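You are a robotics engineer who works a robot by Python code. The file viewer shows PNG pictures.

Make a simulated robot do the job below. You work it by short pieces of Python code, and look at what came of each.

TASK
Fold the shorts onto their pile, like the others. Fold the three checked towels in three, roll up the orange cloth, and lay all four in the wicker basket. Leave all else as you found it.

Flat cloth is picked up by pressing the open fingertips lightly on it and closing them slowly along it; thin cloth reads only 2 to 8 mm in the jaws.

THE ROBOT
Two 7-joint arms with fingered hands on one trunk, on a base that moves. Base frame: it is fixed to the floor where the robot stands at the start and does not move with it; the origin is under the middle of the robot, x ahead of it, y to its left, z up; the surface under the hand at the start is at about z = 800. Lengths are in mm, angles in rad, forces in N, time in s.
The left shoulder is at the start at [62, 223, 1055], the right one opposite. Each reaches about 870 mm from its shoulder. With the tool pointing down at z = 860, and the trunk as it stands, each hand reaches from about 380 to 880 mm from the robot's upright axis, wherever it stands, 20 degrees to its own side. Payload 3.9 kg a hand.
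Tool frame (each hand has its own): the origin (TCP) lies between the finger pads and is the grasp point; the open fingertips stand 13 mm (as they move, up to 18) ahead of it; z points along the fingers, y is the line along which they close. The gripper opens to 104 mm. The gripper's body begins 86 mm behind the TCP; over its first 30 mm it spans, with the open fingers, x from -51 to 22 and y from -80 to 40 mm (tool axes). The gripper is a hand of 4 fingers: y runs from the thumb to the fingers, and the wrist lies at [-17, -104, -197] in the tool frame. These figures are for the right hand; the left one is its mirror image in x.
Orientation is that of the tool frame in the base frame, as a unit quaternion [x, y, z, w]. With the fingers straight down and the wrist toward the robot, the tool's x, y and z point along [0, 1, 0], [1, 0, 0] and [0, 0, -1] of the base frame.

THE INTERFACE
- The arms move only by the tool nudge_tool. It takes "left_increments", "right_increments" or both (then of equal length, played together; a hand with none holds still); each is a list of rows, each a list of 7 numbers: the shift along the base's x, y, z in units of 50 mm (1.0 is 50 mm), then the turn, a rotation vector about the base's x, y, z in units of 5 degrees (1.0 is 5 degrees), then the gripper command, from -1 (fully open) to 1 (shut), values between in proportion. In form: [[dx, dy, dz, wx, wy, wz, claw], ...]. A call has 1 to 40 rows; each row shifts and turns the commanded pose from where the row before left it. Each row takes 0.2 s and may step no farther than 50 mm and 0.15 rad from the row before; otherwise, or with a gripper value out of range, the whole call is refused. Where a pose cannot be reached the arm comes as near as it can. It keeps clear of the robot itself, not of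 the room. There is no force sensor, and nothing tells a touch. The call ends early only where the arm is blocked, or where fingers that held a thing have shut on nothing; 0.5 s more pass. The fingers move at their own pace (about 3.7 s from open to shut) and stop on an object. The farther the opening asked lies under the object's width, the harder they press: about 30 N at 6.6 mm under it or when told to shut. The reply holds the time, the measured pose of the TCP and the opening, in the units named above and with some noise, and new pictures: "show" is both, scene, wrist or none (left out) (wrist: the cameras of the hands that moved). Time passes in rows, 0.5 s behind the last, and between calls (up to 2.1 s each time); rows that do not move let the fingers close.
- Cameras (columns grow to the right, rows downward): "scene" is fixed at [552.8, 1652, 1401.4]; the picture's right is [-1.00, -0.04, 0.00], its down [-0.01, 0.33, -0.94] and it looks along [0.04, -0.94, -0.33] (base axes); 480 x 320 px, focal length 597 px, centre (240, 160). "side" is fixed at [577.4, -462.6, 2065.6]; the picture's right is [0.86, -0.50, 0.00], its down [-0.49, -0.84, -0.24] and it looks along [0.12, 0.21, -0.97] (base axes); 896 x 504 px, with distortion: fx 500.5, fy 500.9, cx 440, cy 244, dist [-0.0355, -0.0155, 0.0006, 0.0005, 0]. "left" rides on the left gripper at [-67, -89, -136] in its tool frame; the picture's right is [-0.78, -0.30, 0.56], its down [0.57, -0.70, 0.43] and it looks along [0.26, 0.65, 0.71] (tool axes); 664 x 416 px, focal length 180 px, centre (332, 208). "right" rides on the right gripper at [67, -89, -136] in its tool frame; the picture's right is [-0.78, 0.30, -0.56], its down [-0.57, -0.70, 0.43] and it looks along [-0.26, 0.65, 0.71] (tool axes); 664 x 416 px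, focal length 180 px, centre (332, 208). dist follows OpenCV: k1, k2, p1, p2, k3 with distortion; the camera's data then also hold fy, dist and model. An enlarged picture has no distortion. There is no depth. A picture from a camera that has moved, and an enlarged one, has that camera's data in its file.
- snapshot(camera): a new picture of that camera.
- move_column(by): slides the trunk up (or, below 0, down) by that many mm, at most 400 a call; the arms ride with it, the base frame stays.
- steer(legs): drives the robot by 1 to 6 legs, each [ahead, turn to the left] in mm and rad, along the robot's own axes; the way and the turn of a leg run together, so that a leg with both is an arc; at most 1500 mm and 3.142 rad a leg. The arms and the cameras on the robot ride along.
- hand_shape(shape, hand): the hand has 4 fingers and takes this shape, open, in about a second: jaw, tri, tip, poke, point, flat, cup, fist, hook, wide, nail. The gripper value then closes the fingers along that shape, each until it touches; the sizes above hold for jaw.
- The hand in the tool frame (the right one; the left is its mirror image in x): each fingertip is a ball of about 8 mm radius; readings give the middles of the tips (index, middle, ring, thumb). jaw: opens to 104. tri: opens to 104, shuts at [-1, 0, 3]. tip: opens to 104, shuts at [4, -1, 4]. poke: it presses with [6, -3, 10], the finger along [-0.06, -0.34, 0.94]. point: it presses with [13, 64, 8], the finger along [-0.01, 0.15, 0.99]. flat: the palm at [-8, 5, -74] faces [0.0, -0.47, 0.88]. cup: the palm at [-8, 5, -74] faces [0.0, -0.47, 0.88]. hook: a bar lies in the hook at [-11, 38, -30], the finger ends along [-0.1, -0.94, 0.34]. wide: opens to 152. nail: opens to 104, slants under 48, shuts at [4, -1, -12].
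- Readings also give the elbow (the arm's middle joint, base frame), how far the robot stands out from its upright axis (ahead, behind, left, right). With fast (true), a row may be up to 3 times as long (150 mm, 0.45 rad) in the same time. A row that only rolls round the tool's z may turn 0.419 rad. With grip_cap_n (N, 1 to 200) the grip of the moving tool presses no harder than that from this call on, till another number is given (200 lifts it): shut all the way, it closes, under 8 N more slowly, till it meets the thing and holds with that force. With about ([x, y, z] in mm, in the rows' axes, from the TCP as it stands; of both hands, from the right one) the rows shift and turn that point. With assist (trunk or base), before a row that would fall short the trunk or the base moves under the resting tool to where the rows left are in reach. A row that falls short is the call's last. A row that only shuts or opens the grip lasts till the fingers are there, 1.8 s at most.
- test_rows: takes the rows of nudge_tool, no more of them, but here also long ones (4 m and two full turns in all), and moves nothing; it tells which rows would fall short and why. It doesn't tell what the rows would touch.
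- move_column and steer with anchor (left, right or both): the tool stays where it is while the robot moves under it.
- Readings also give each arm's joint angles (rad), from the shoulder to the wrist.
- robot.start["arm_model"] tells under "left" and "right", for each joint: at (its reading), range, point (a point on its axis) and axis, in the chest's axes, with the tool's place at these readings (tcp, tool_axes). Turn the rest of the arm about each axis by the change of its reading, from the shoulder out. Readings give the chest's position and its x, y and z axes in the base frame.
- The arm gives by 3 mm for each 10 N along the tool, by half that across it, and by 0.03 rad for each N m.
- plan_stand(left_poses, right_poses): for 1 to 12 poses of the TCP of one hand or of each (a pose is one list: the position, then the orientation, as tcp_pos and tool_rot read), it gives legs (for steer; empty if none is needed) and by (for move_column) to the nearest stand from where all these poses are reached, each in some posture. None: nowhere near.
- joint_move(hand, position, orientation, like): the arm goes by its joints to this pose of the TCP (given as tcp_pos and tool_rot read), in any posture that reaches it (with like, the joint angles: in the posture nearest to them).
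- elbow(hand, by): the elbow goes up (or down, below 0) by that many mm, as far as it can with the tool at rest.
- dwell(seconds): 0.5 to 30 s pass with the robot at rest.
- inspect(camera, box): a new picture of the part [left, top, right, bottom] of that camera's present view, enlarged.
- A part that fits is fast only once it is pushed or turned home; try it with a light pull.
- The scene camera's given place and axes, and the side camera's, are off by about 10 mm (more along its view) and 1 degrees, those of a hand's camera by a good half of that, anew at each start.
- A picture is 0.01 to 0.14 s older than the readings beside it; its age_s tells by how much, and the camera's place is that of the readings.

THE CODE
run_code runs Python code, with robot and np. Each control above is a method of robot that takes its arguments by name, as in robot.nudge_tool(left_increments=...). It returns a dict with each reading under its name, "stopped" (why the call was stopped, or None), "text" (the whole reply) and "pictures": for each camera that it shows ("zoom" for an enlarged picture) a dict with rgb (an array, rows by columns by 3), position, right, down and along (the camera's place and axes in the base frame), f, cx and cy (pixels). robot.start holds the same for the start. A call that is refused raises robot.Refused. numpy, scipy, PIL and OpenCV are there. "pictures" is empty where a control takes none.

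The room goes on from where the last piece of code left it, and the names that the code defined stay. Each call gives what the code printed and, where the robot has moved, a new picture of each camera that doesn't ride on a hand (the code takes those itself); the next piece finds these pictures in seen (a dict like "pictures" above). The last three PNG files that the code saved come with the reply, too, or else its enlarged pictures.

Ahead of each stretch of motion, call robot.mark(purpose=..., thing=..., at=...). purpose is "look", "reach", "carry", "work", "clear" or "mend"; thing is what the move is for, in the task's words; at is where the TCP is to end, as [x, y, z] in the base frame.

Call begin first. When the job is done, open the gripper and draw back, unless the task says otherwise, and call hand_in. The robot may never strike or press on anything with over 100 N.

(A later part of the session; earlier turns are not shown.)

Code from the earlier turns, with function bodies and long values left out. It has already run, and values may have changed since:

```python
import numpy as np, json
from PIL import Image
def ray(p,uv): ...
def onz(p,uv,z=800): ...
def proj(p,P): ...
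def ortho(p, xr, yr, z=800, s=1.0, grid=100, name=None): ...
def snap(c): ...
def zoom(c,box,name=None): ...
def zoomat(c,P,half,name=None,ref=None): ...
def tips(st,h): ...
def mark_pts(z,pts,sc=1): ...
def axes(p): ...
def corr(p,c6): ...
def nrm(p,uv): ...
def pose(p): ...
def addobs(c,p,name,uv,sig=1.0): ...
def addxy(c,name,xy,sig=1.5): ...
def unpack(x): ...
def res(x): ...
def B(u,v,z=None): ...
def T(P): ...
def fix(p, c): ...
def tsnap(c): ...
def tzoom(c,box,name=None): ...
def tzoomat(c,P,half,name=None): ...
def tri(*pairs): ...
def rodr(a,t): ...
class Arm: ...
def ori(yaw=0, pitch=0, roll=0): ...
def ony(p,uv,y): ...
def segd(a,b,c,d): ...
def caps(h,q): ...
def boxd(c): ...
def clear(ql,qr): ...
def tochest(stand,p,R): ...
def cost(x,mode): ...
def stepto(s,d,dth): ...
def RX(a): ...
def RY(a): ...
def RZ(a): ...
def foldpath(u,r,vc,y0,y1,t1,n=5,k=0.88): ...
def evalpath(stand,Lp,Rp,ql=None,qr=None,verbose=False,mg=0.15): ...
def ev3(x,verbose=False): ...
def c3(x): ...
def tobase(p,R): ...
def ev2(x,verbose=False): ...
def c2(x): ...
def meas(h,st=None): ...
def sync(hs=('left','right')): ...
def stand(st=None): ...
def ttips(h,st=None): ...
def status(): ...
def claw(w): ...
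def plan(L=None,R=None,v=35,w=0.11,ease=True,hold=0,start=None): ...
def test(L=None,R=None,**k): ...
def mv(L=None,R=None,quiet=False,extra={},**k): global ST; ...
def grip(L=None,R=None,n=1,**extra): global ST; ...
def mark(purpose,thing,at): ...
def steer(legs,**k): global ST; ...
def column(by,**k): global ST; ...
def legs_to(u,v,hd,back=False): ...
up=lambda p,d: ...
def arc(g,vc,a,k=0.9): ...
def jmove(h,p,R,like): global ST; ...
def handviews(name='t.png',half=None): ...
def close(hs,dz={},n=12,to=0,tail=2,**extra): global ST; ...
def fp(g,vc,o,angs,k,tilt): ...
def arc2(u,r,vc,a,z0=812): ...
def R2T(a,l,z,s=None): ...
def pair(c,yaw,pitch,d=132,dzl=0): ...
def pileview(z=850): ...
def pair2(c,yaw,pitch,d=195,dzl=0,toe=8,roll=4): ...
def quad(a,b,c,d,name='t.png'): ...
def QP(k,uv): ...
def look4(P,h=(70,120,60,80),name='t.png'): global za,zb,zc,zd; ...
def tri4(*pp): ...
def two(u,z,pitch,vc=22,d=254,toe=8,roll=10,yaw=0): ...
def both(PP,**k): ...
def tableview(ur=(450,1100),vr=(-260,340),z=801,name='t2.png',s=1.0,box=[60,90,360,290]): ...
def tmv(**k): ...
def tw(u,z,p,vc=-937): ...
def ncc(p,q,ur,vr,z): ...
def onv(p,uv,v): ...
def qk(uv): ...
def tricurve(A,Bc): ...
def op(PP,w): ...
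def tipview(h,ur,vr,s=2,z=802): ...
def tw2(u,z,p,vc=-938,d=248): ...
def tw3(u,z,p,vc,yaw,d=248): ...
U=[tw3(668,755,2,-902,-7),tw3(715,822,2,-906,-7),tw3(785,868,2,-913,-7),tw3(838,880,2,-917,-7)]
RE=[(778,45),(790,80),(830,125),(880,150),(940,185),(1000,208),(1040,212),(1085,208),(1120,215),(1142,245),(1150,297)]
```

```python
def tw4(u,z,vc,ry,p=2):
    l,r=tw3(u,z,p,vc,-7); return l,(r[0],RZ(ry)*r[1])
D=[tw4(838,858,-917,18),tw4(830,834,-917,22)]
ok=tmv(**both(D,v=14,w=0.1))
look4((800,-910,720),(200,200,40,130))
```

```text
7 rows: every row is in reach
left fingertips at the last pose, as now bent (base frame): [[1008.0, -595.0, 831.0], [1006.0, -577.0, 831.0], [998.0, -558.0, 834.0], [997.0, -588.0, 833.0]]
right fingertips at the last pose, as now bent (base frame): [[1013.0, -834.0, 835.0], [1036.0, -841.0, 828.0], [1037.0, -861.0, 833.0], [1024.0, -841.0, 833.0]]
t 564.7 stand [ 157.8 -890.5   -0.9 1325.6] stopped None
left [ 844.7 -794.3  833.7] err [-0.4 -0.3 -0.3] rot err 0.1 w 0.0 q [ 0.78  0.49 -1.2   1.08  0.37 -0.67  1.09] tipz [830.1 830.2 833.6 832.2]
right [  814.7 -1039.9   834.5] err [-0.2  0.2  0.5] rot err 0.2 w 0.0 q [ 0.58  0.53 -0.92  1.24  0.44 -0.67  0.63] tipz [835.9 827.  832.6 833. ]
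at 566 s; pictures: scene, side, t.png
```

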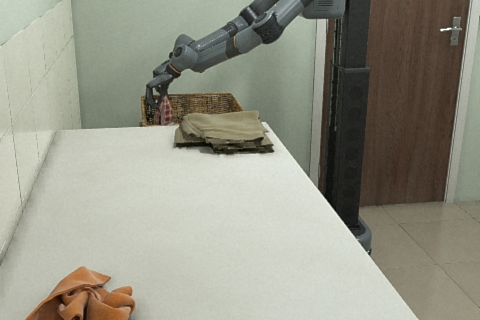

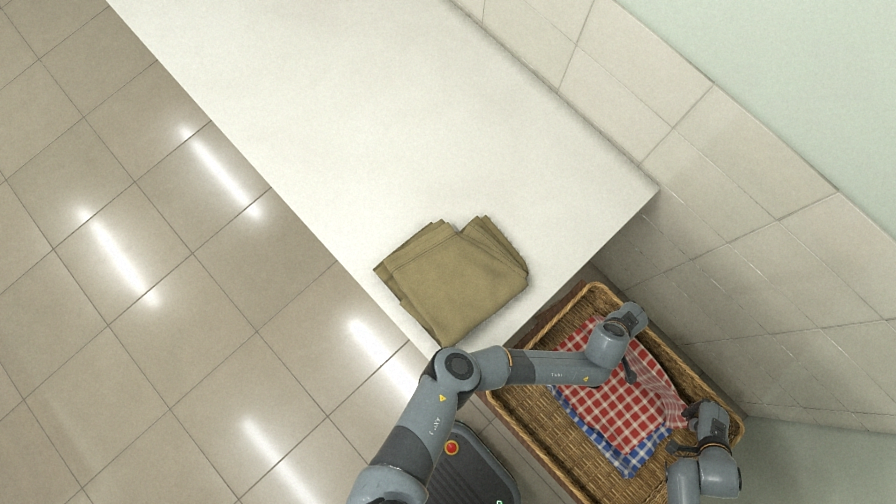

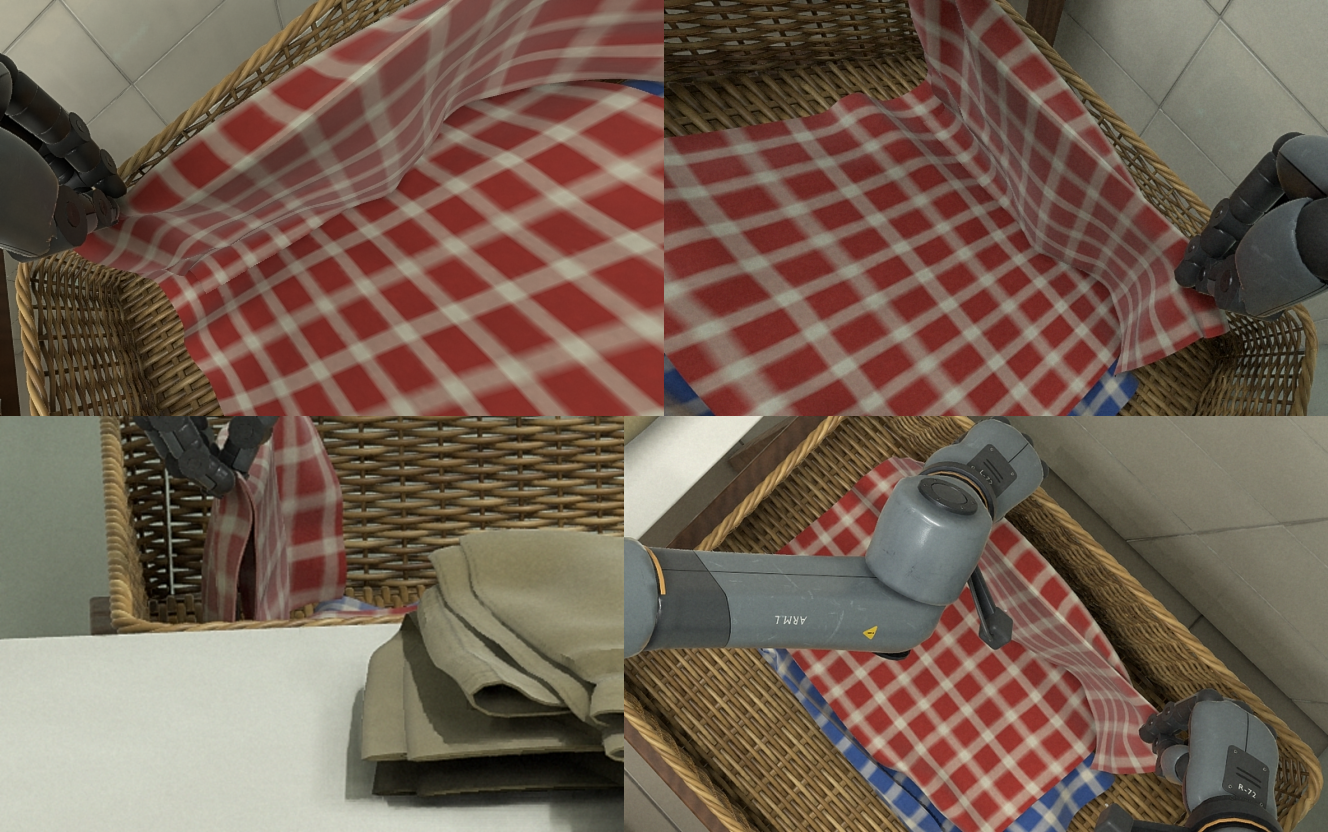

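```python
A_=[tw4(790,836,-914,20),tw4(745,817,-910,16),tw4(700,780,-906,10),tw4(668,738,-902,5),tw4(650,701,-900,0,3)]
ok=tmv(**both(A_,v=26))
look4((730,-910,690),(200,200,60,130))
pz=tzoomat('side',(710,-940,676),150)
ortho(pz,(560,900),(-1160,-700),682,2,50,'a.png')
```

```text
11 rows: every row is in reach
left fingertips at the last pose, as now bent (base frame): [[829.0, -618.0, 698.0], [827.0, -600.0, 698.0], [819.0, -581.0, 701.0], [818.0, -611.0, 700.0]]
right fingertips at the last pose, as now bent (base frame): [[835.0, -853.0, 702.0], [854.0, -868.0, 695.0], [848.0, -887.0, 700.0], [842.0, -864.0, 700.0]]
t 568.1 stand [ 157.6 -890.3   -0.9 1325.1] stopped None
left [ 664.3 -777.2  701.1] err [-0.8 -0.3  0.1] rot err 0.2 w 0.0 q [ 0.3   0.54 -1.18  1.23 -0.33 -0.58  1.52] tipz [697.7 697.7 700.9 699.6]
right [  634.3 -1022.3   701.1] err [-0.6  0.8  0.1] rot err 0.2 w 0.0 q [ 0.04  0.33 -0.83  1.27 -0.52 -0.7   1.38] tipz [702.3 693.7 699.1 699.5]
at 568 s; pictures: scene, side, t.png, a.png
```

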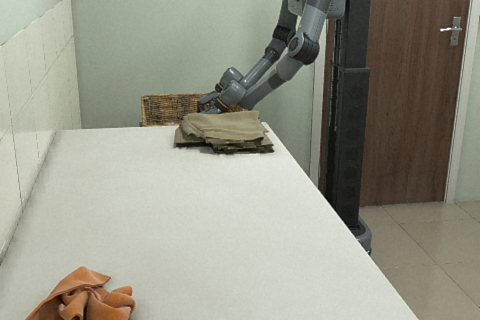

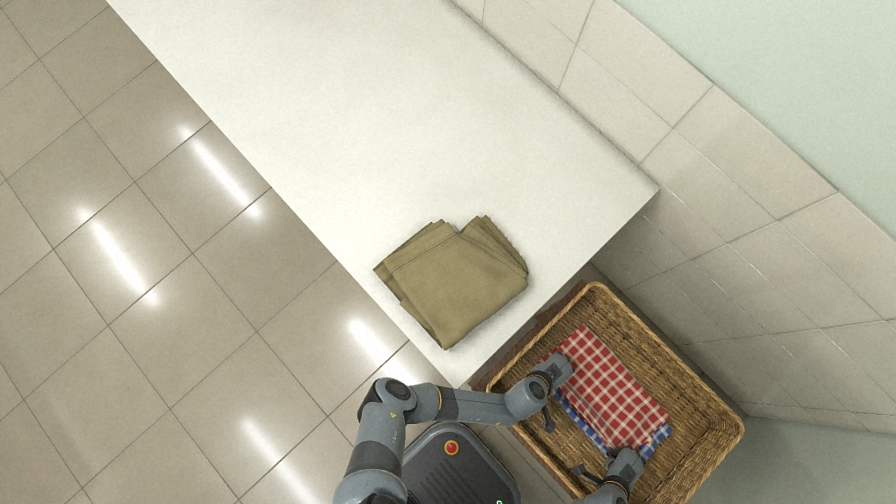

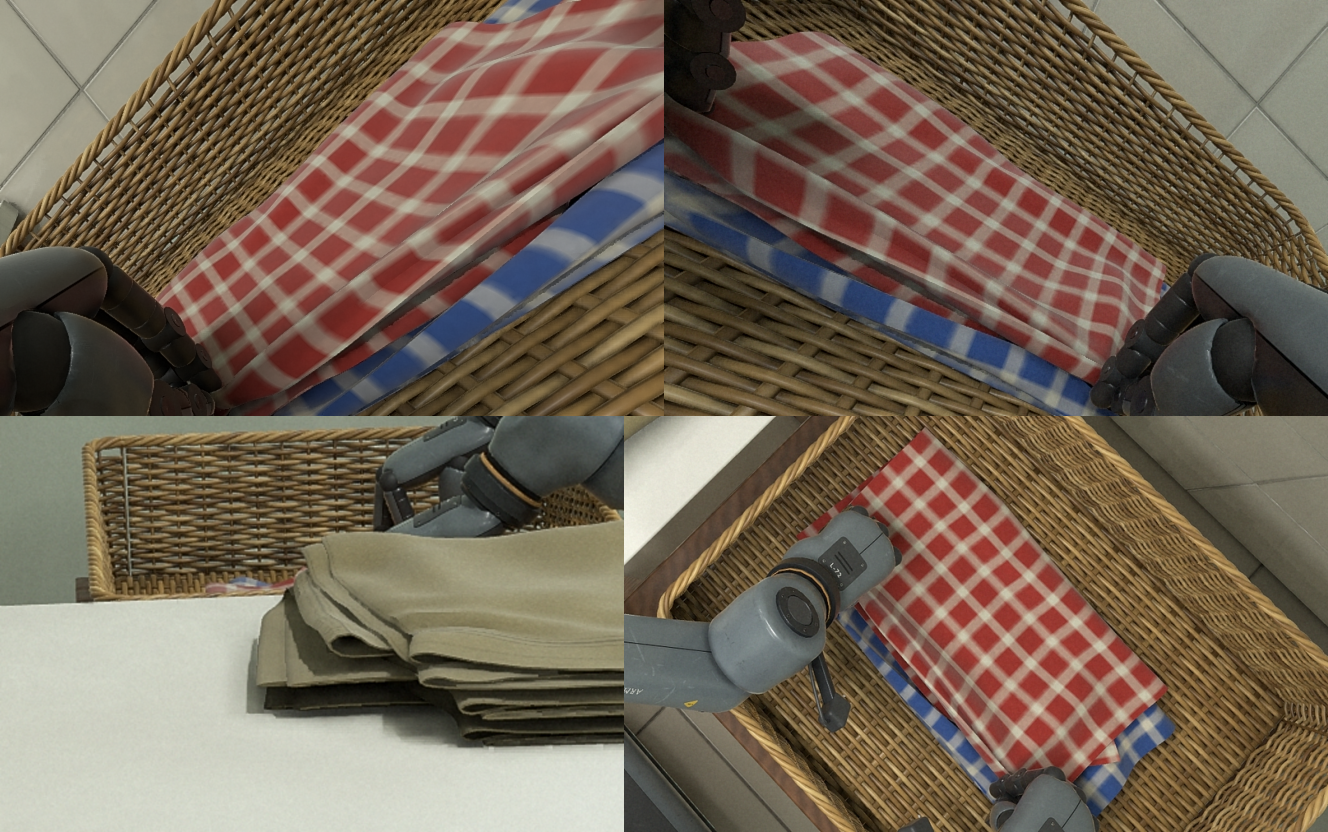

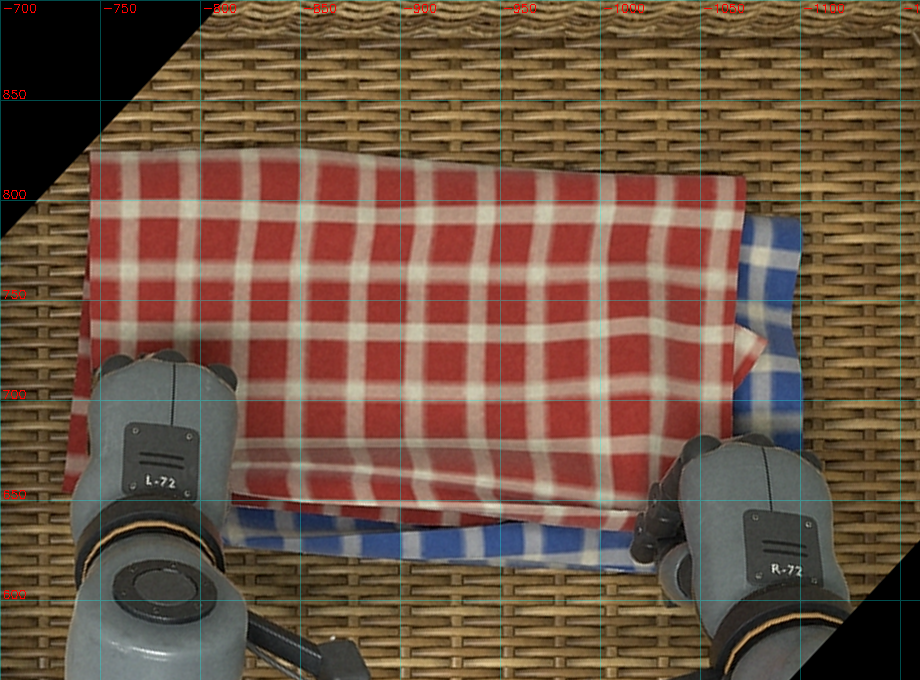

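```python
mark('clear','red checked towel',(680,-900,980))
mv(**both(op([tw3(645,705,3,-900,-7)],28),v=3,ease=False,hold=2),quiet=True)
ok=tmv(**both(op([tw3(640,745,4,-902,-7),tw3(660,860,6,-900,-4),tw3(672,975,8,-895,0)],30),v=35))
pz=tzoomat('side',(710,-940,676),150)
ortho(pz,(560,900),(-1160,-700),682,2,50,'a.png'); handviews()
```

```text
10 rows: every row is in reach
left fingertips at the last pose, as now bent (base frame): [[849.0, -608.0, 974.0], [845.0, -588.0, 974.0], [840.0, -569.0, 977.0], [803.0, -609.0, 969.0]]
right fingertips at the last pose, as now bent (base frame): [[899.0, -833.0, 974.0], [904.0, -852.0, 974.0], [908.0, -872.0, 977.0], [858.0, -851.0, 969.0]]
t 572.1 stand [ 157.7 -890.    -0.9 1326.4] stopped None
left [ 671.5 -770.5  975.5] err [-0.5  0.5  0.5] rot err 0.3 w 30.0 q [ 0.4   0.95 -1.02  2.17  0.04 -1.23  1.36] tipz [974.8 975.1 977.4 969.4]
right [  671.5 -1019.    975.2] err [-0.5 -0.   0.2] rot err 0.4 w 29.4 q [ 0.13  0.58 -0.71  2.11 -0.07 -1.26  0.94] tipz [974.2 974.3 976.7 969.6]
at 572 s; pictures: scene, side, a.png, t.png
```

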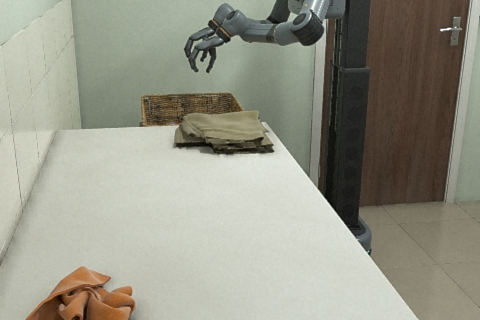

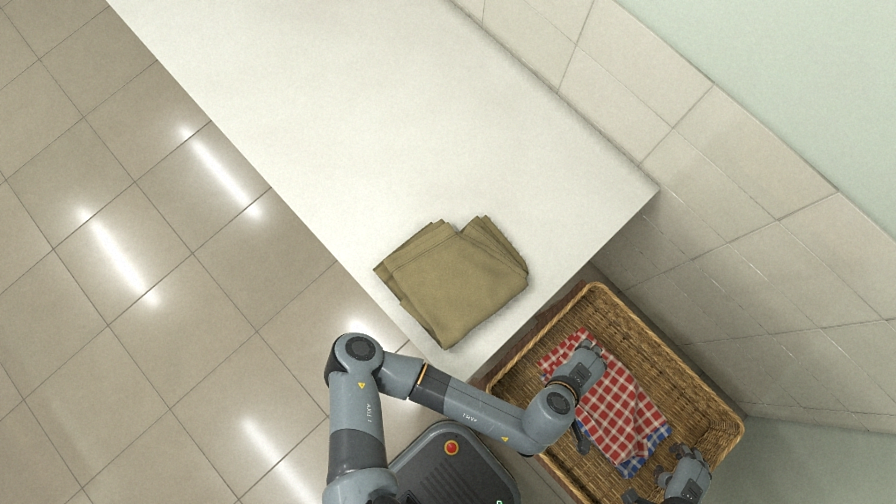

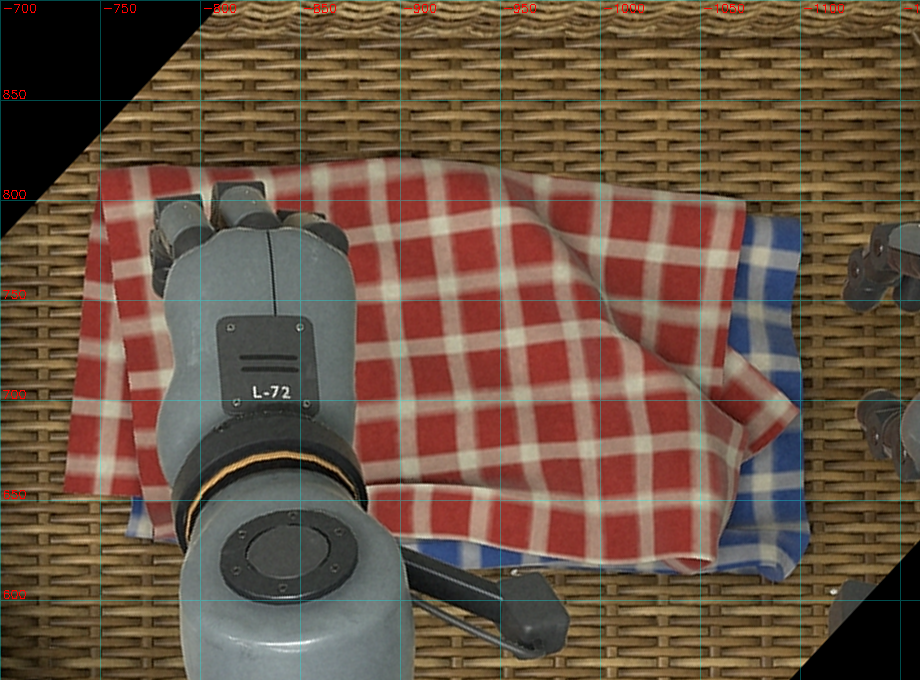

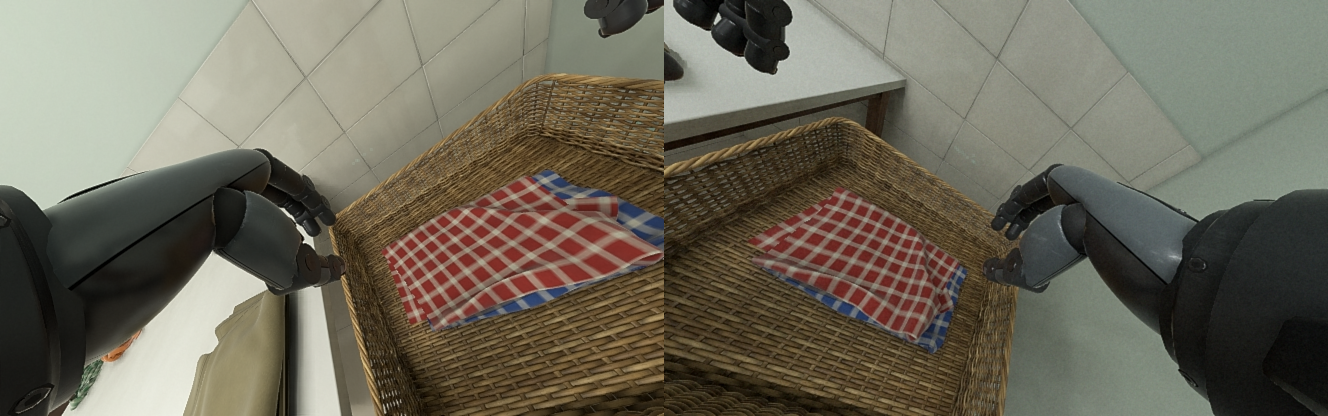

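```python
zl=tzoom('left',[370,150,664,345],'a.png'); zr=tzoom('right',[70,170,320,365],'b.png')
Image.fromarray(np.hstack([ortho(zl,(580,860),(-1130,-710),682,1.6,50),ortho(zr,(580,860),(-1130,-710),682,1.6,50)])).save('c.png')
```

```text
at 572 s; pictures: a.png, b.png, c.png
```

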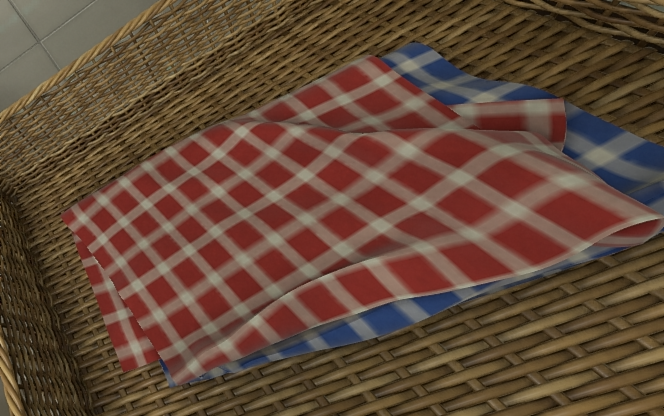

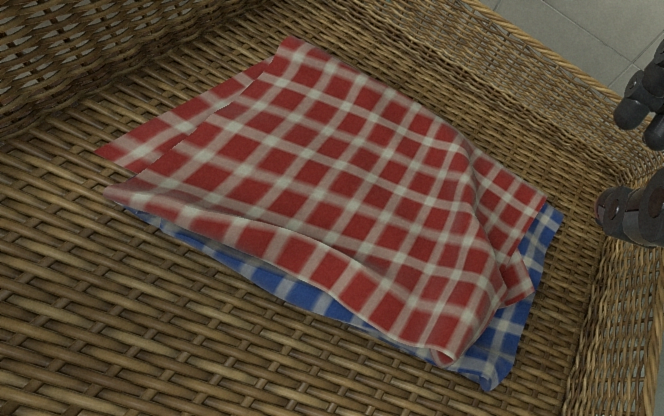

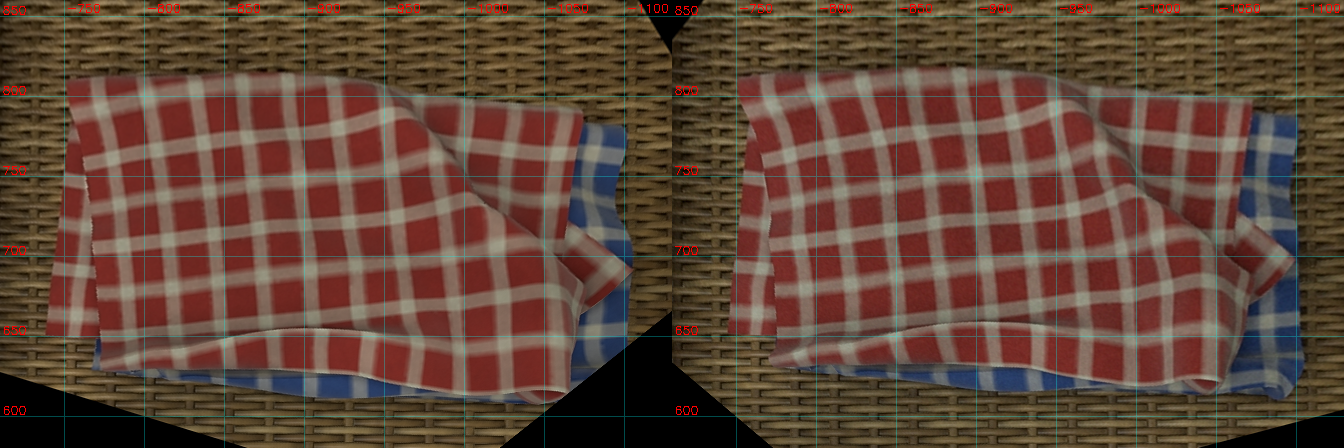

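```python
mark('reach','green checked towel',(700,735,975))
lg=legs_to(275,440,35); print(lg)
steer(lg)
look4((930,880,815),(90,90,60,130))
pz=tzoomat('side',(710,-940,676),150)
ortho(pz,(560,900),(-1160,-700),682,2,50,'a.png')
```

```text
[(0, np.float64(85.88805974622682)), (np.float64(1335.1839902362751), 0), (0, np.float64(-49.95789908574483))]
t 584.9 stand [ 239.8  444.1   36.1 1326.3] stopped None
left [577.8 848.8 975.1] err [0. 0. 0.] rot err 0.0 w 30.0 q [ 0.39  0.95 -1.02  2.17  0.04 -1.22  1.36] tipz [974.5 974.7 977.  969. ]
right [727.9 651.  975.3] err [0. 0. 0.] rot err 0.0 w 29.4 q [ 0.13  0.58 -0.71  2.11 -0.07 -1.26  0.93] tipz [974.3 974.4 976.8 969.6]
at 585 s; pictures: scene, side, t.png, a.png
```

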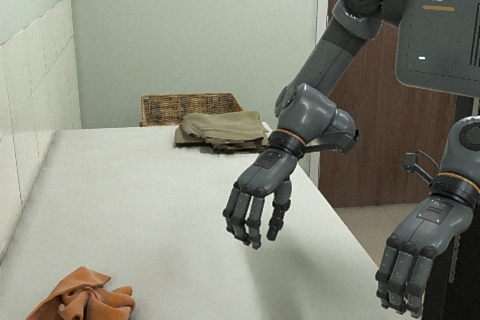

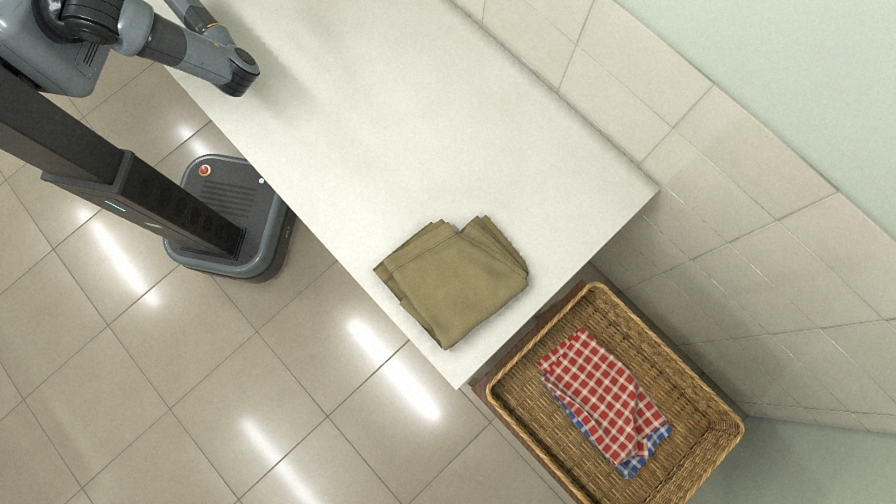

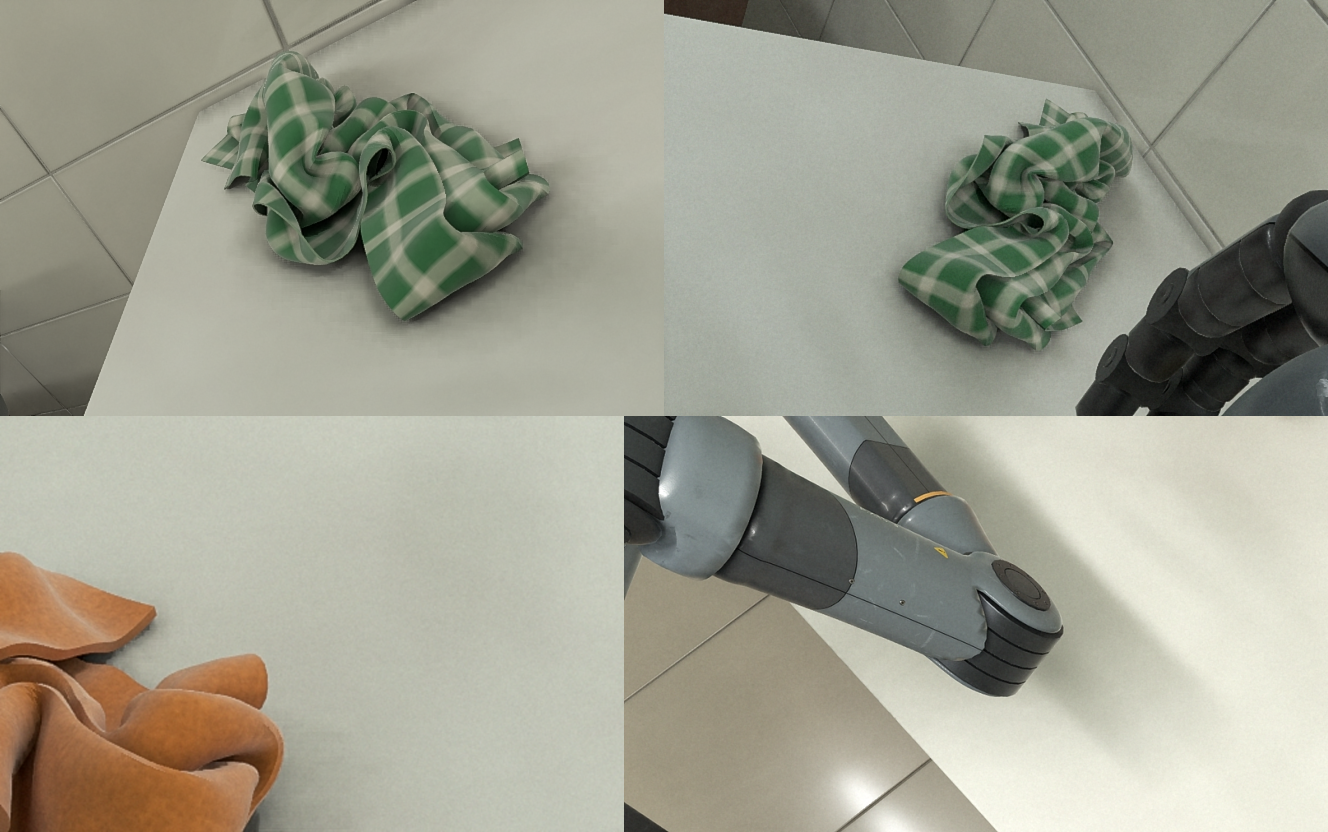

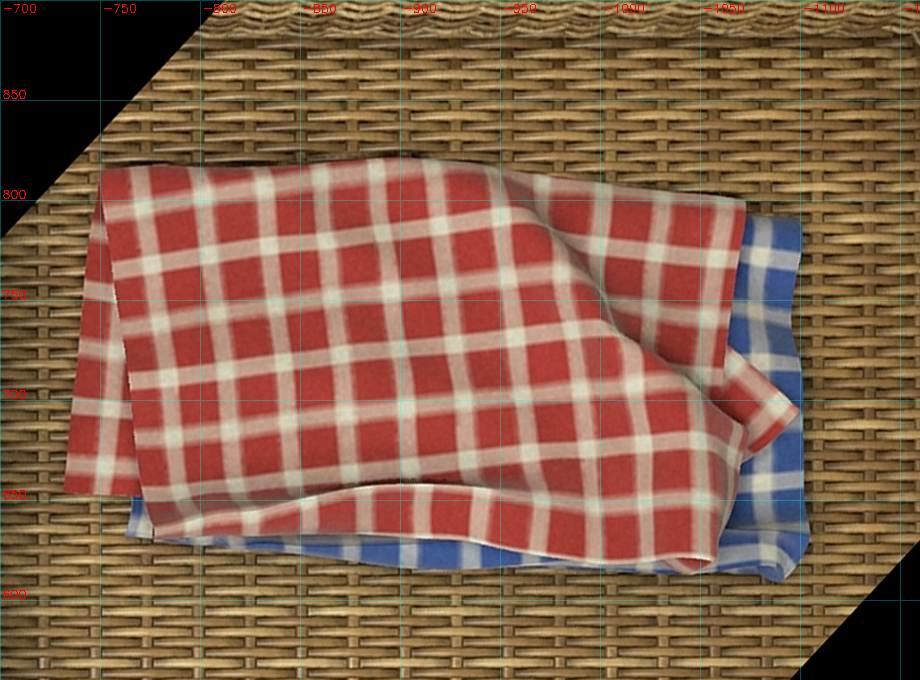

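```python
c1=tri4((520,138),(1082,322)); tri4((203,160),(1047,99)); tri4((405,320),(899,278)); tri4((548,185),(1042,348)); tri4((520,245),(990,343)); tri4((290,52),(1128,135))
look4(c1+[-10,15,0],(28,32,60,130))
```

```text
[949.9 779.5 808.9] [1.7, 1.7]
[1073.8 1014.4  810.6] [2.1, 2.1]
[821.4 830.6 811.8] [2.3, 2.3]
[900.9 767.  808.6] [1.6, 1.6]
[866.5 780.3 803.8] [2.2, 2.2]
[1051.4  908.4  870.1] [2.0, 2.0]
at 585 s; pictures: t.png
```

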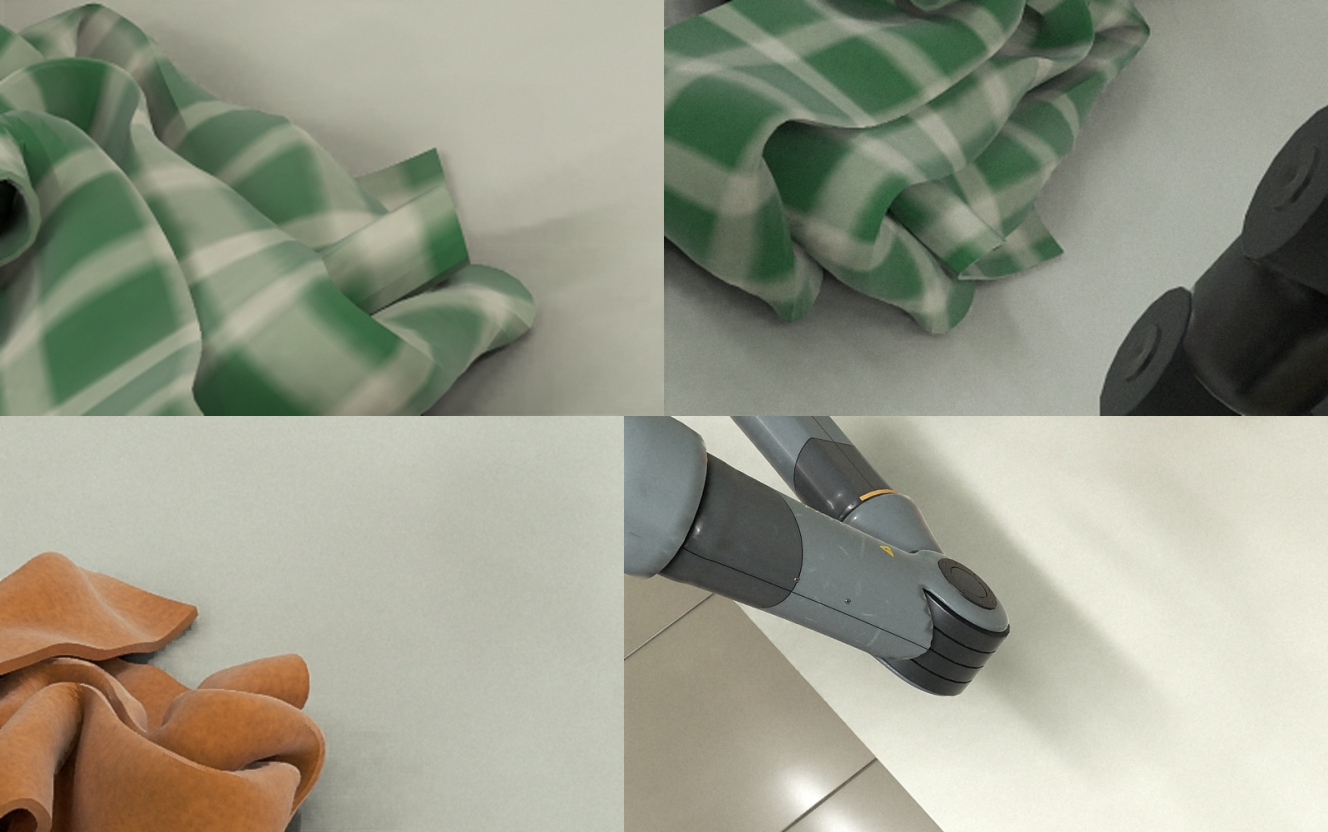

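```python
look4((880,870,825),(45,50,60,130))
```

```text
at 585 s; pictures: t.png
```

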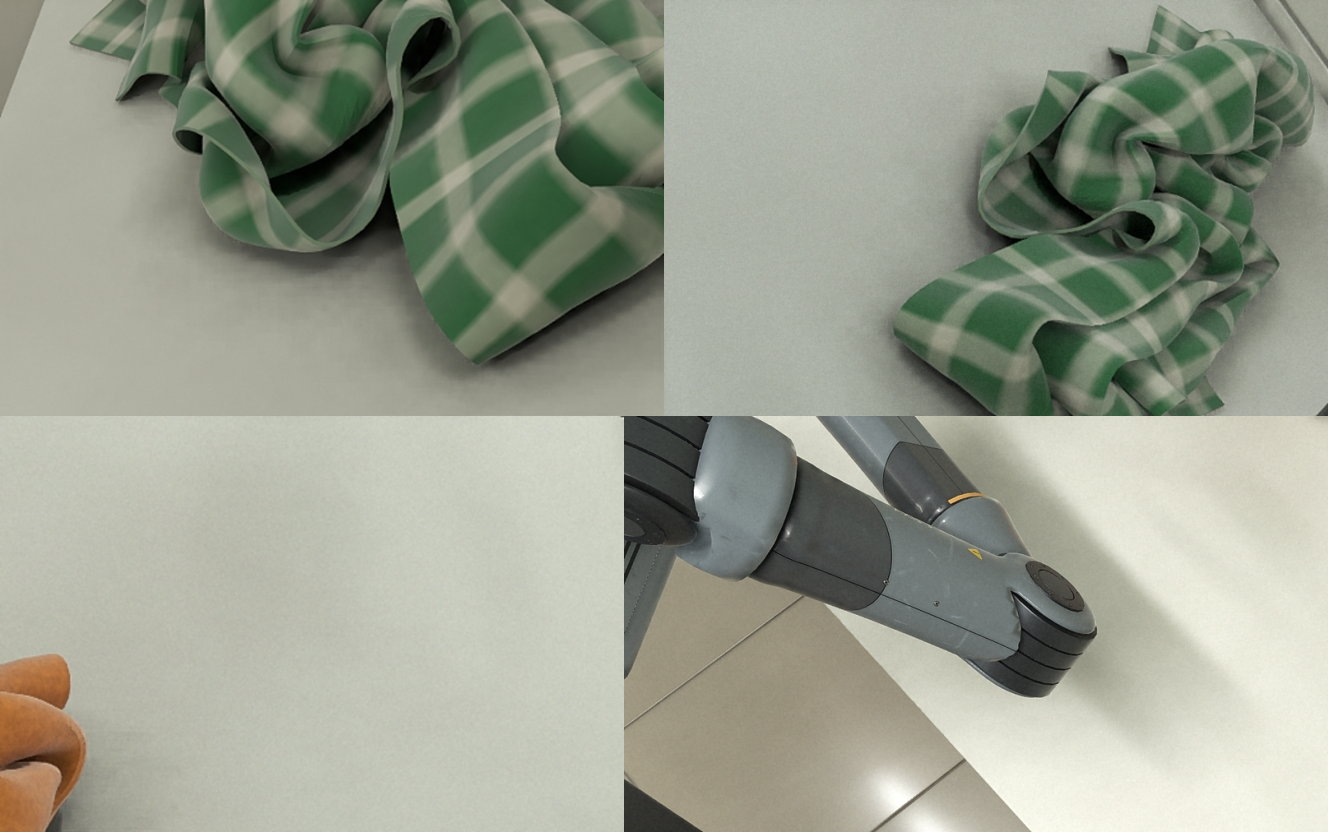

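```python
steer([(115,0)])
look4((940,790,812),(22,26,60,130))
zl=tzoomat('left',(920,850,820),85,'a.png')
```

```text
t 586.7 stand [ 333.5  511.8   36.  1326.4] stopped None
left [672.6 916.1 975.4] err [0. 0. 0.] rot err 0.0 w 30.0 q [ 0.39  0.95 -1.02  2.17  0.04 -1.22  1.36] tipz [974.8 975.  977.3 969.2]
right [822.2 717.9 975.8] err [0. 0. 0.] rot err 0.0 w 29.4 q [ 0.13  0.58 -0.71  2.11 -0.07 -1.26  0.93] tipz [974.8 974.9 977.4 970.1]
at 587 s; pictures: scene, side, t.png, a.png
```

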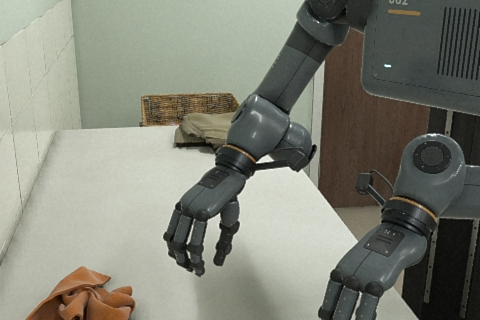

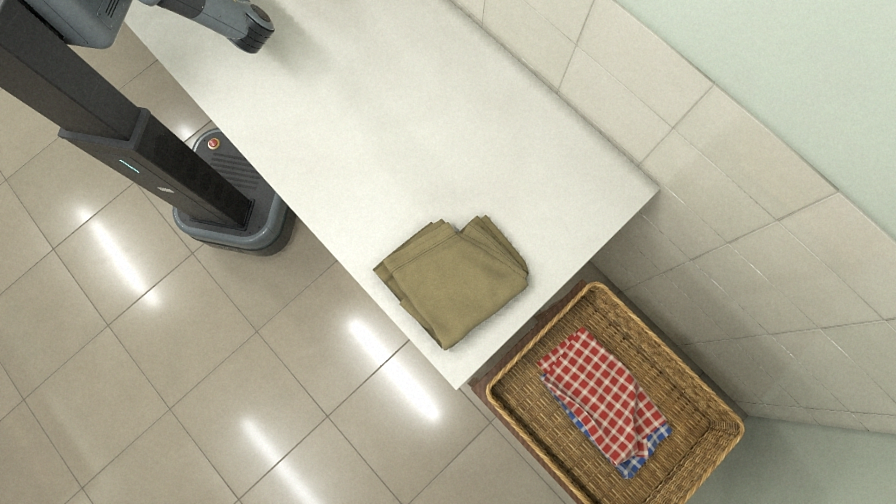

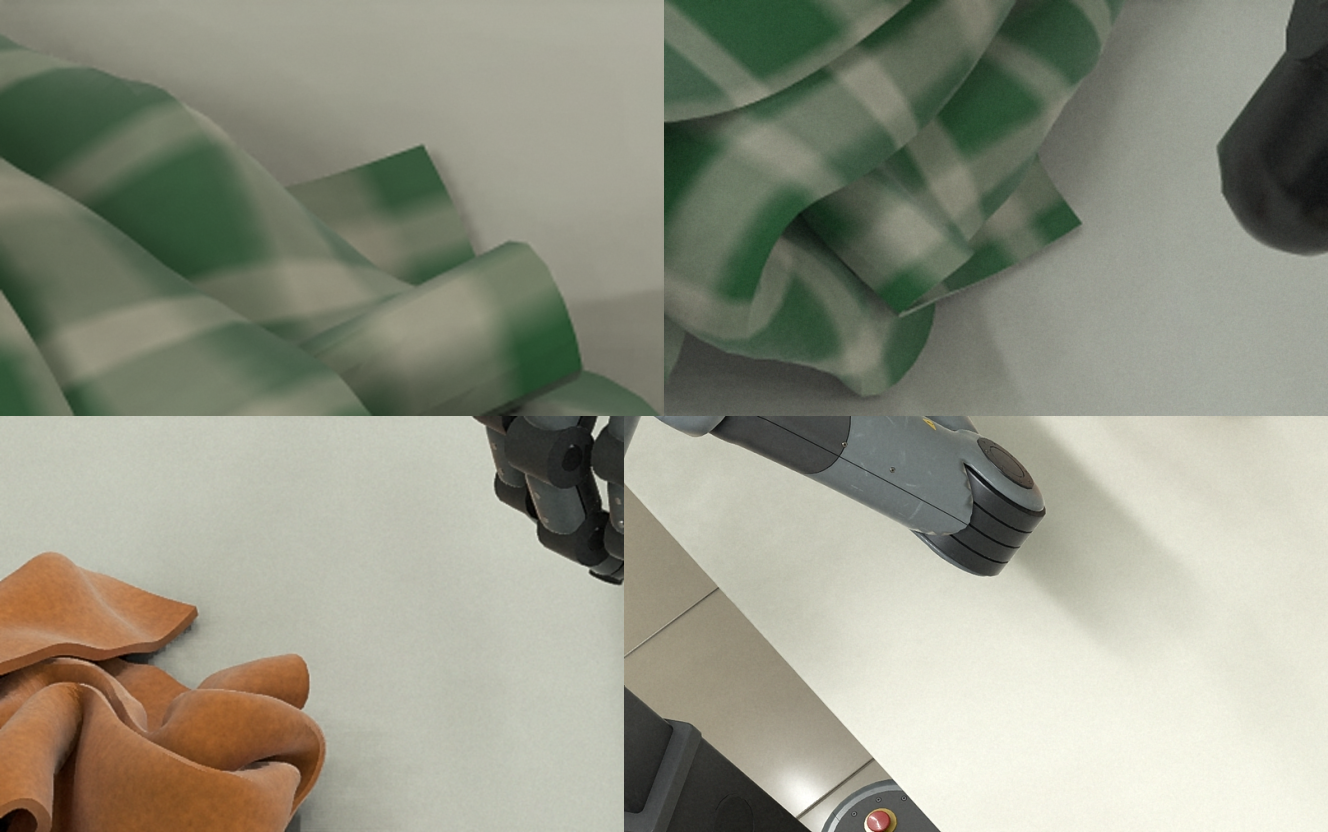

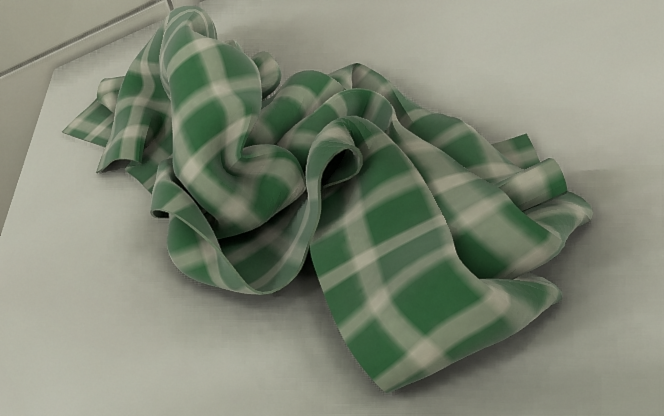

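```python
print('corner'); tri4((423,145),(1082,223))
print('tube top end'); tri4((520,242),(972,252)); print('tube near end'); tri4((582,370),(900,315))
print('tube crossing'); tri4((430,315),(905,225))
print('tube root near'); tri4((370,410),(800,213))
print('far lump'); tri4((310,290),(950,180)); tri4((200,130),(1040,85))
print('near lump'); tri4((100,345),(775,135))
look4((900,790,812),(32,36,60,130))
```

```text
corner
[957.6 783.5 806. ] [2.0, 2.0]
tube top end
[916.1 779.8 826.5] [2.1, 2.1]
tube near end
[904.1 776.3 819. ] [1.9, 1.9]
tube crossing
[905.7 787.  828.9] [1.7, 1.7]
tube root near
[885.3 792.3 836.4] [0.7, 0.7]
far lump
[926.6 794.9 817.2] [2.2, 2.2]
[944.6 802.5 827.6] [2.5, 2.5]
near lump
[890.8 808.1 840.5] [5.3, 5.3]
at 587 s; pictures: t.png
```

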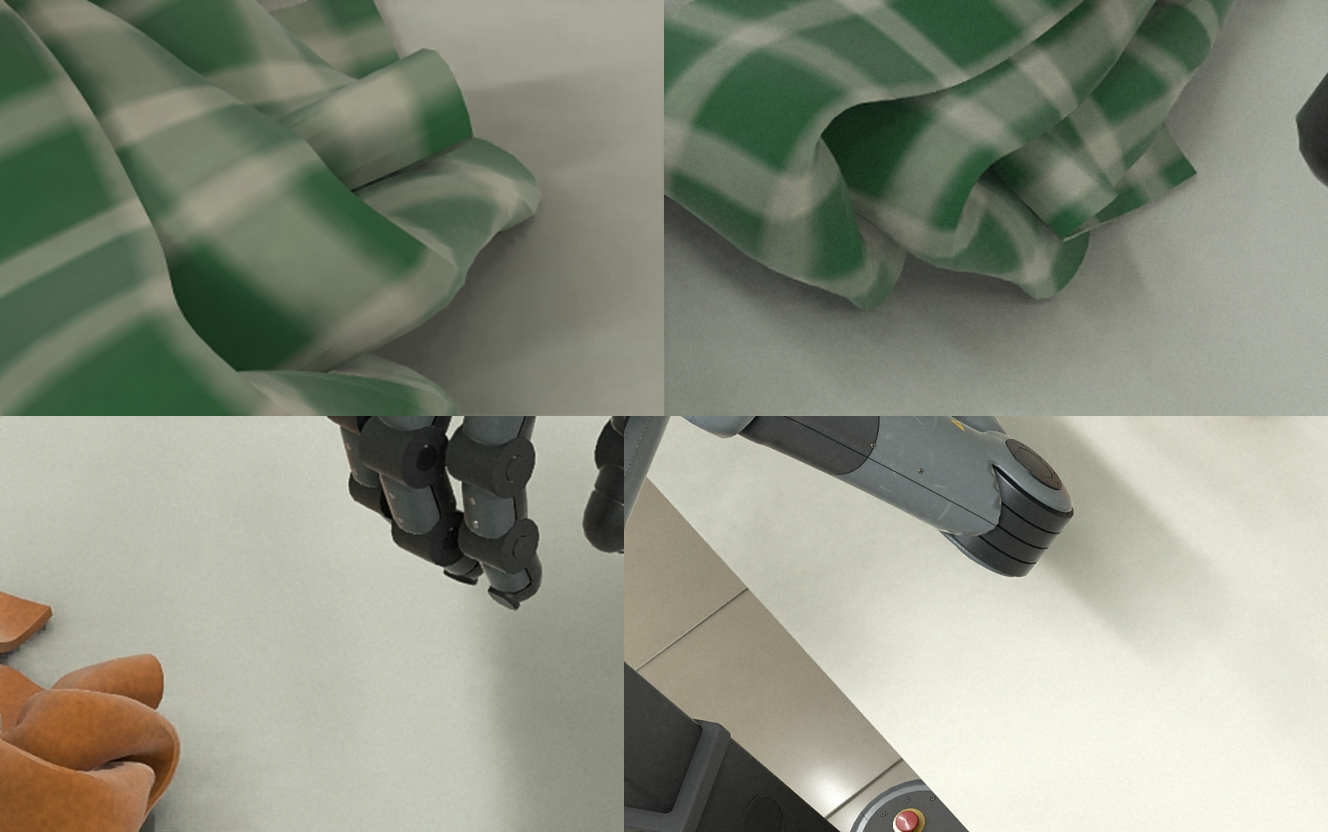

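```python
mark('reach','green checked towel',(908,784,821))
ok=tmv(R=[((885,765,915),ori(43,5,0),24),((908,784,862),ori(45,3,0),24)],L=[((690,915,975),None,30),((720,915,965),ori(25,8,-8),30)],v=30)
look4((908,785,822),(32,45,60,130))
```

```text
8 rows: every row is in reach
left fingertips at the last pose, as now bent (base frame): [[525.0, 1058.0, 965.0], [514.0, 1074.0, 963.0], [501.0, 1090.0, 963.0], [483.0, 1037.0, 959.0]]
right fingertips at the last pose, as now bent (base frame): [[718.0, 989.0, 859.0], [735.0, 979.0, 859.0], [752.0, 968.0, 862.0], [701.0, 945.0, 857.0]]
t 588.8 stand [ 334.6  512.5   36.  1326.2] stopped None
left [720.3 916.2 964.4] err [ 0.3  1.2 -0.6] rot err 0.2 w 30.0 q [ 0.46  0.94 -1.    2.02  0.22 -0.9   1.19] tipz [964.8 962.7 962.6 958.4]
right [909.4 784.2 862.1] err [1.4 0.2 0.1] rot err 0.2 w 24.1 q [ 0.4   0.45 -0.76  1.46  0.15 -0.9   0.74] tipz [859.4 860.4 862.1 859.1]
at 589 s; pictures: scene, side, t.png
```

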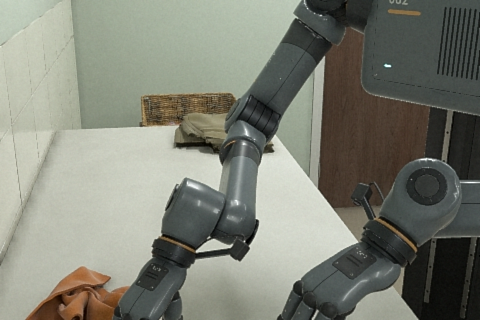

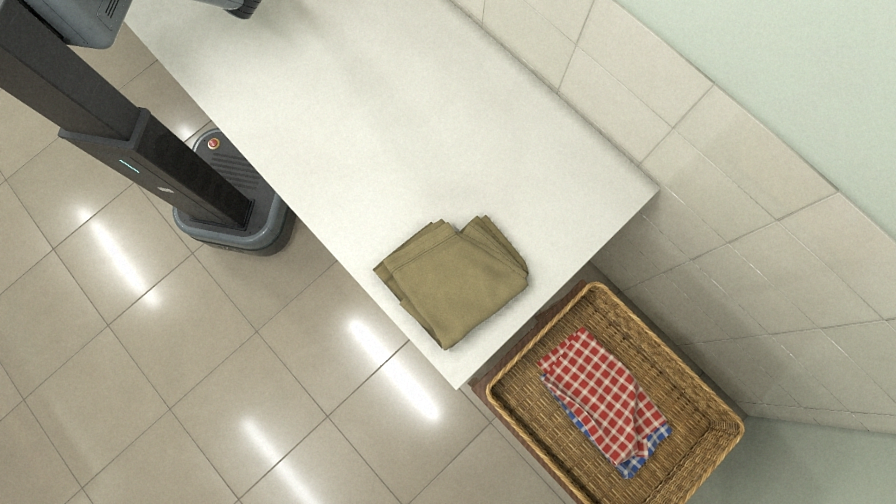

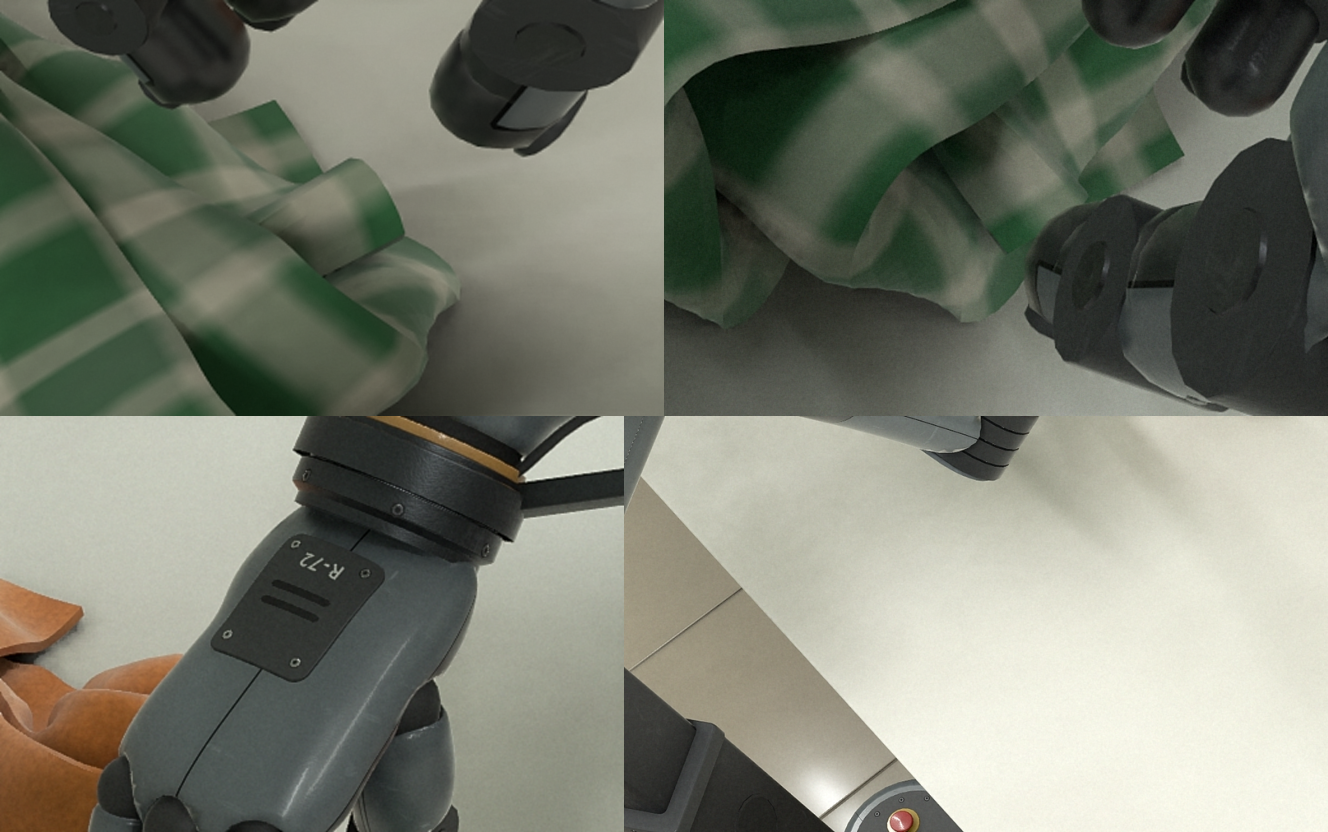

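```python
print('corner'); tri4((275,100),(1184,155))
print('tube near end'); tri4((404,237),(1008,255)); print('tube top end'); tri4((355,160),(1087,195))
print('tube crossing'); tri4((320,205),(1010,165))
print('tube root near'); tri4((328,274),(925,155))
print('lump'); tri4((458,290),(975,318)); tri4((400,285),(925,235))
print('tips'); tri4((480,100),(1062,245)); print(np.round(ttips('right')))
```

```text
corner
[959.1 785.  806. ] [2.6, 2.6]
tube near end
[909.3 777.3 814.2] [2.7, 2.7]
tube top end
[920.1 781.3 824. ] [3.0, 3.0]
tube crossing
[904.6 788.8 830.2] [2.3, 2.3]
tube root near
[888.4 792.2 832.9] [3.6, 3.6]
lump
[909.3 770.4 799.2] [3.0, 3.0]
[889.6 782.7 824.9] [3.2, 3.2]
tips
[885.8 773.1 861.4] [2.4, 2.4]
[[917. 804. 859.]
 [931. 790. 860.]
 [945. 776. 862.]
 [895. 770. 859.]]
at 589 s; pictures: none, as the robot has not moved
```

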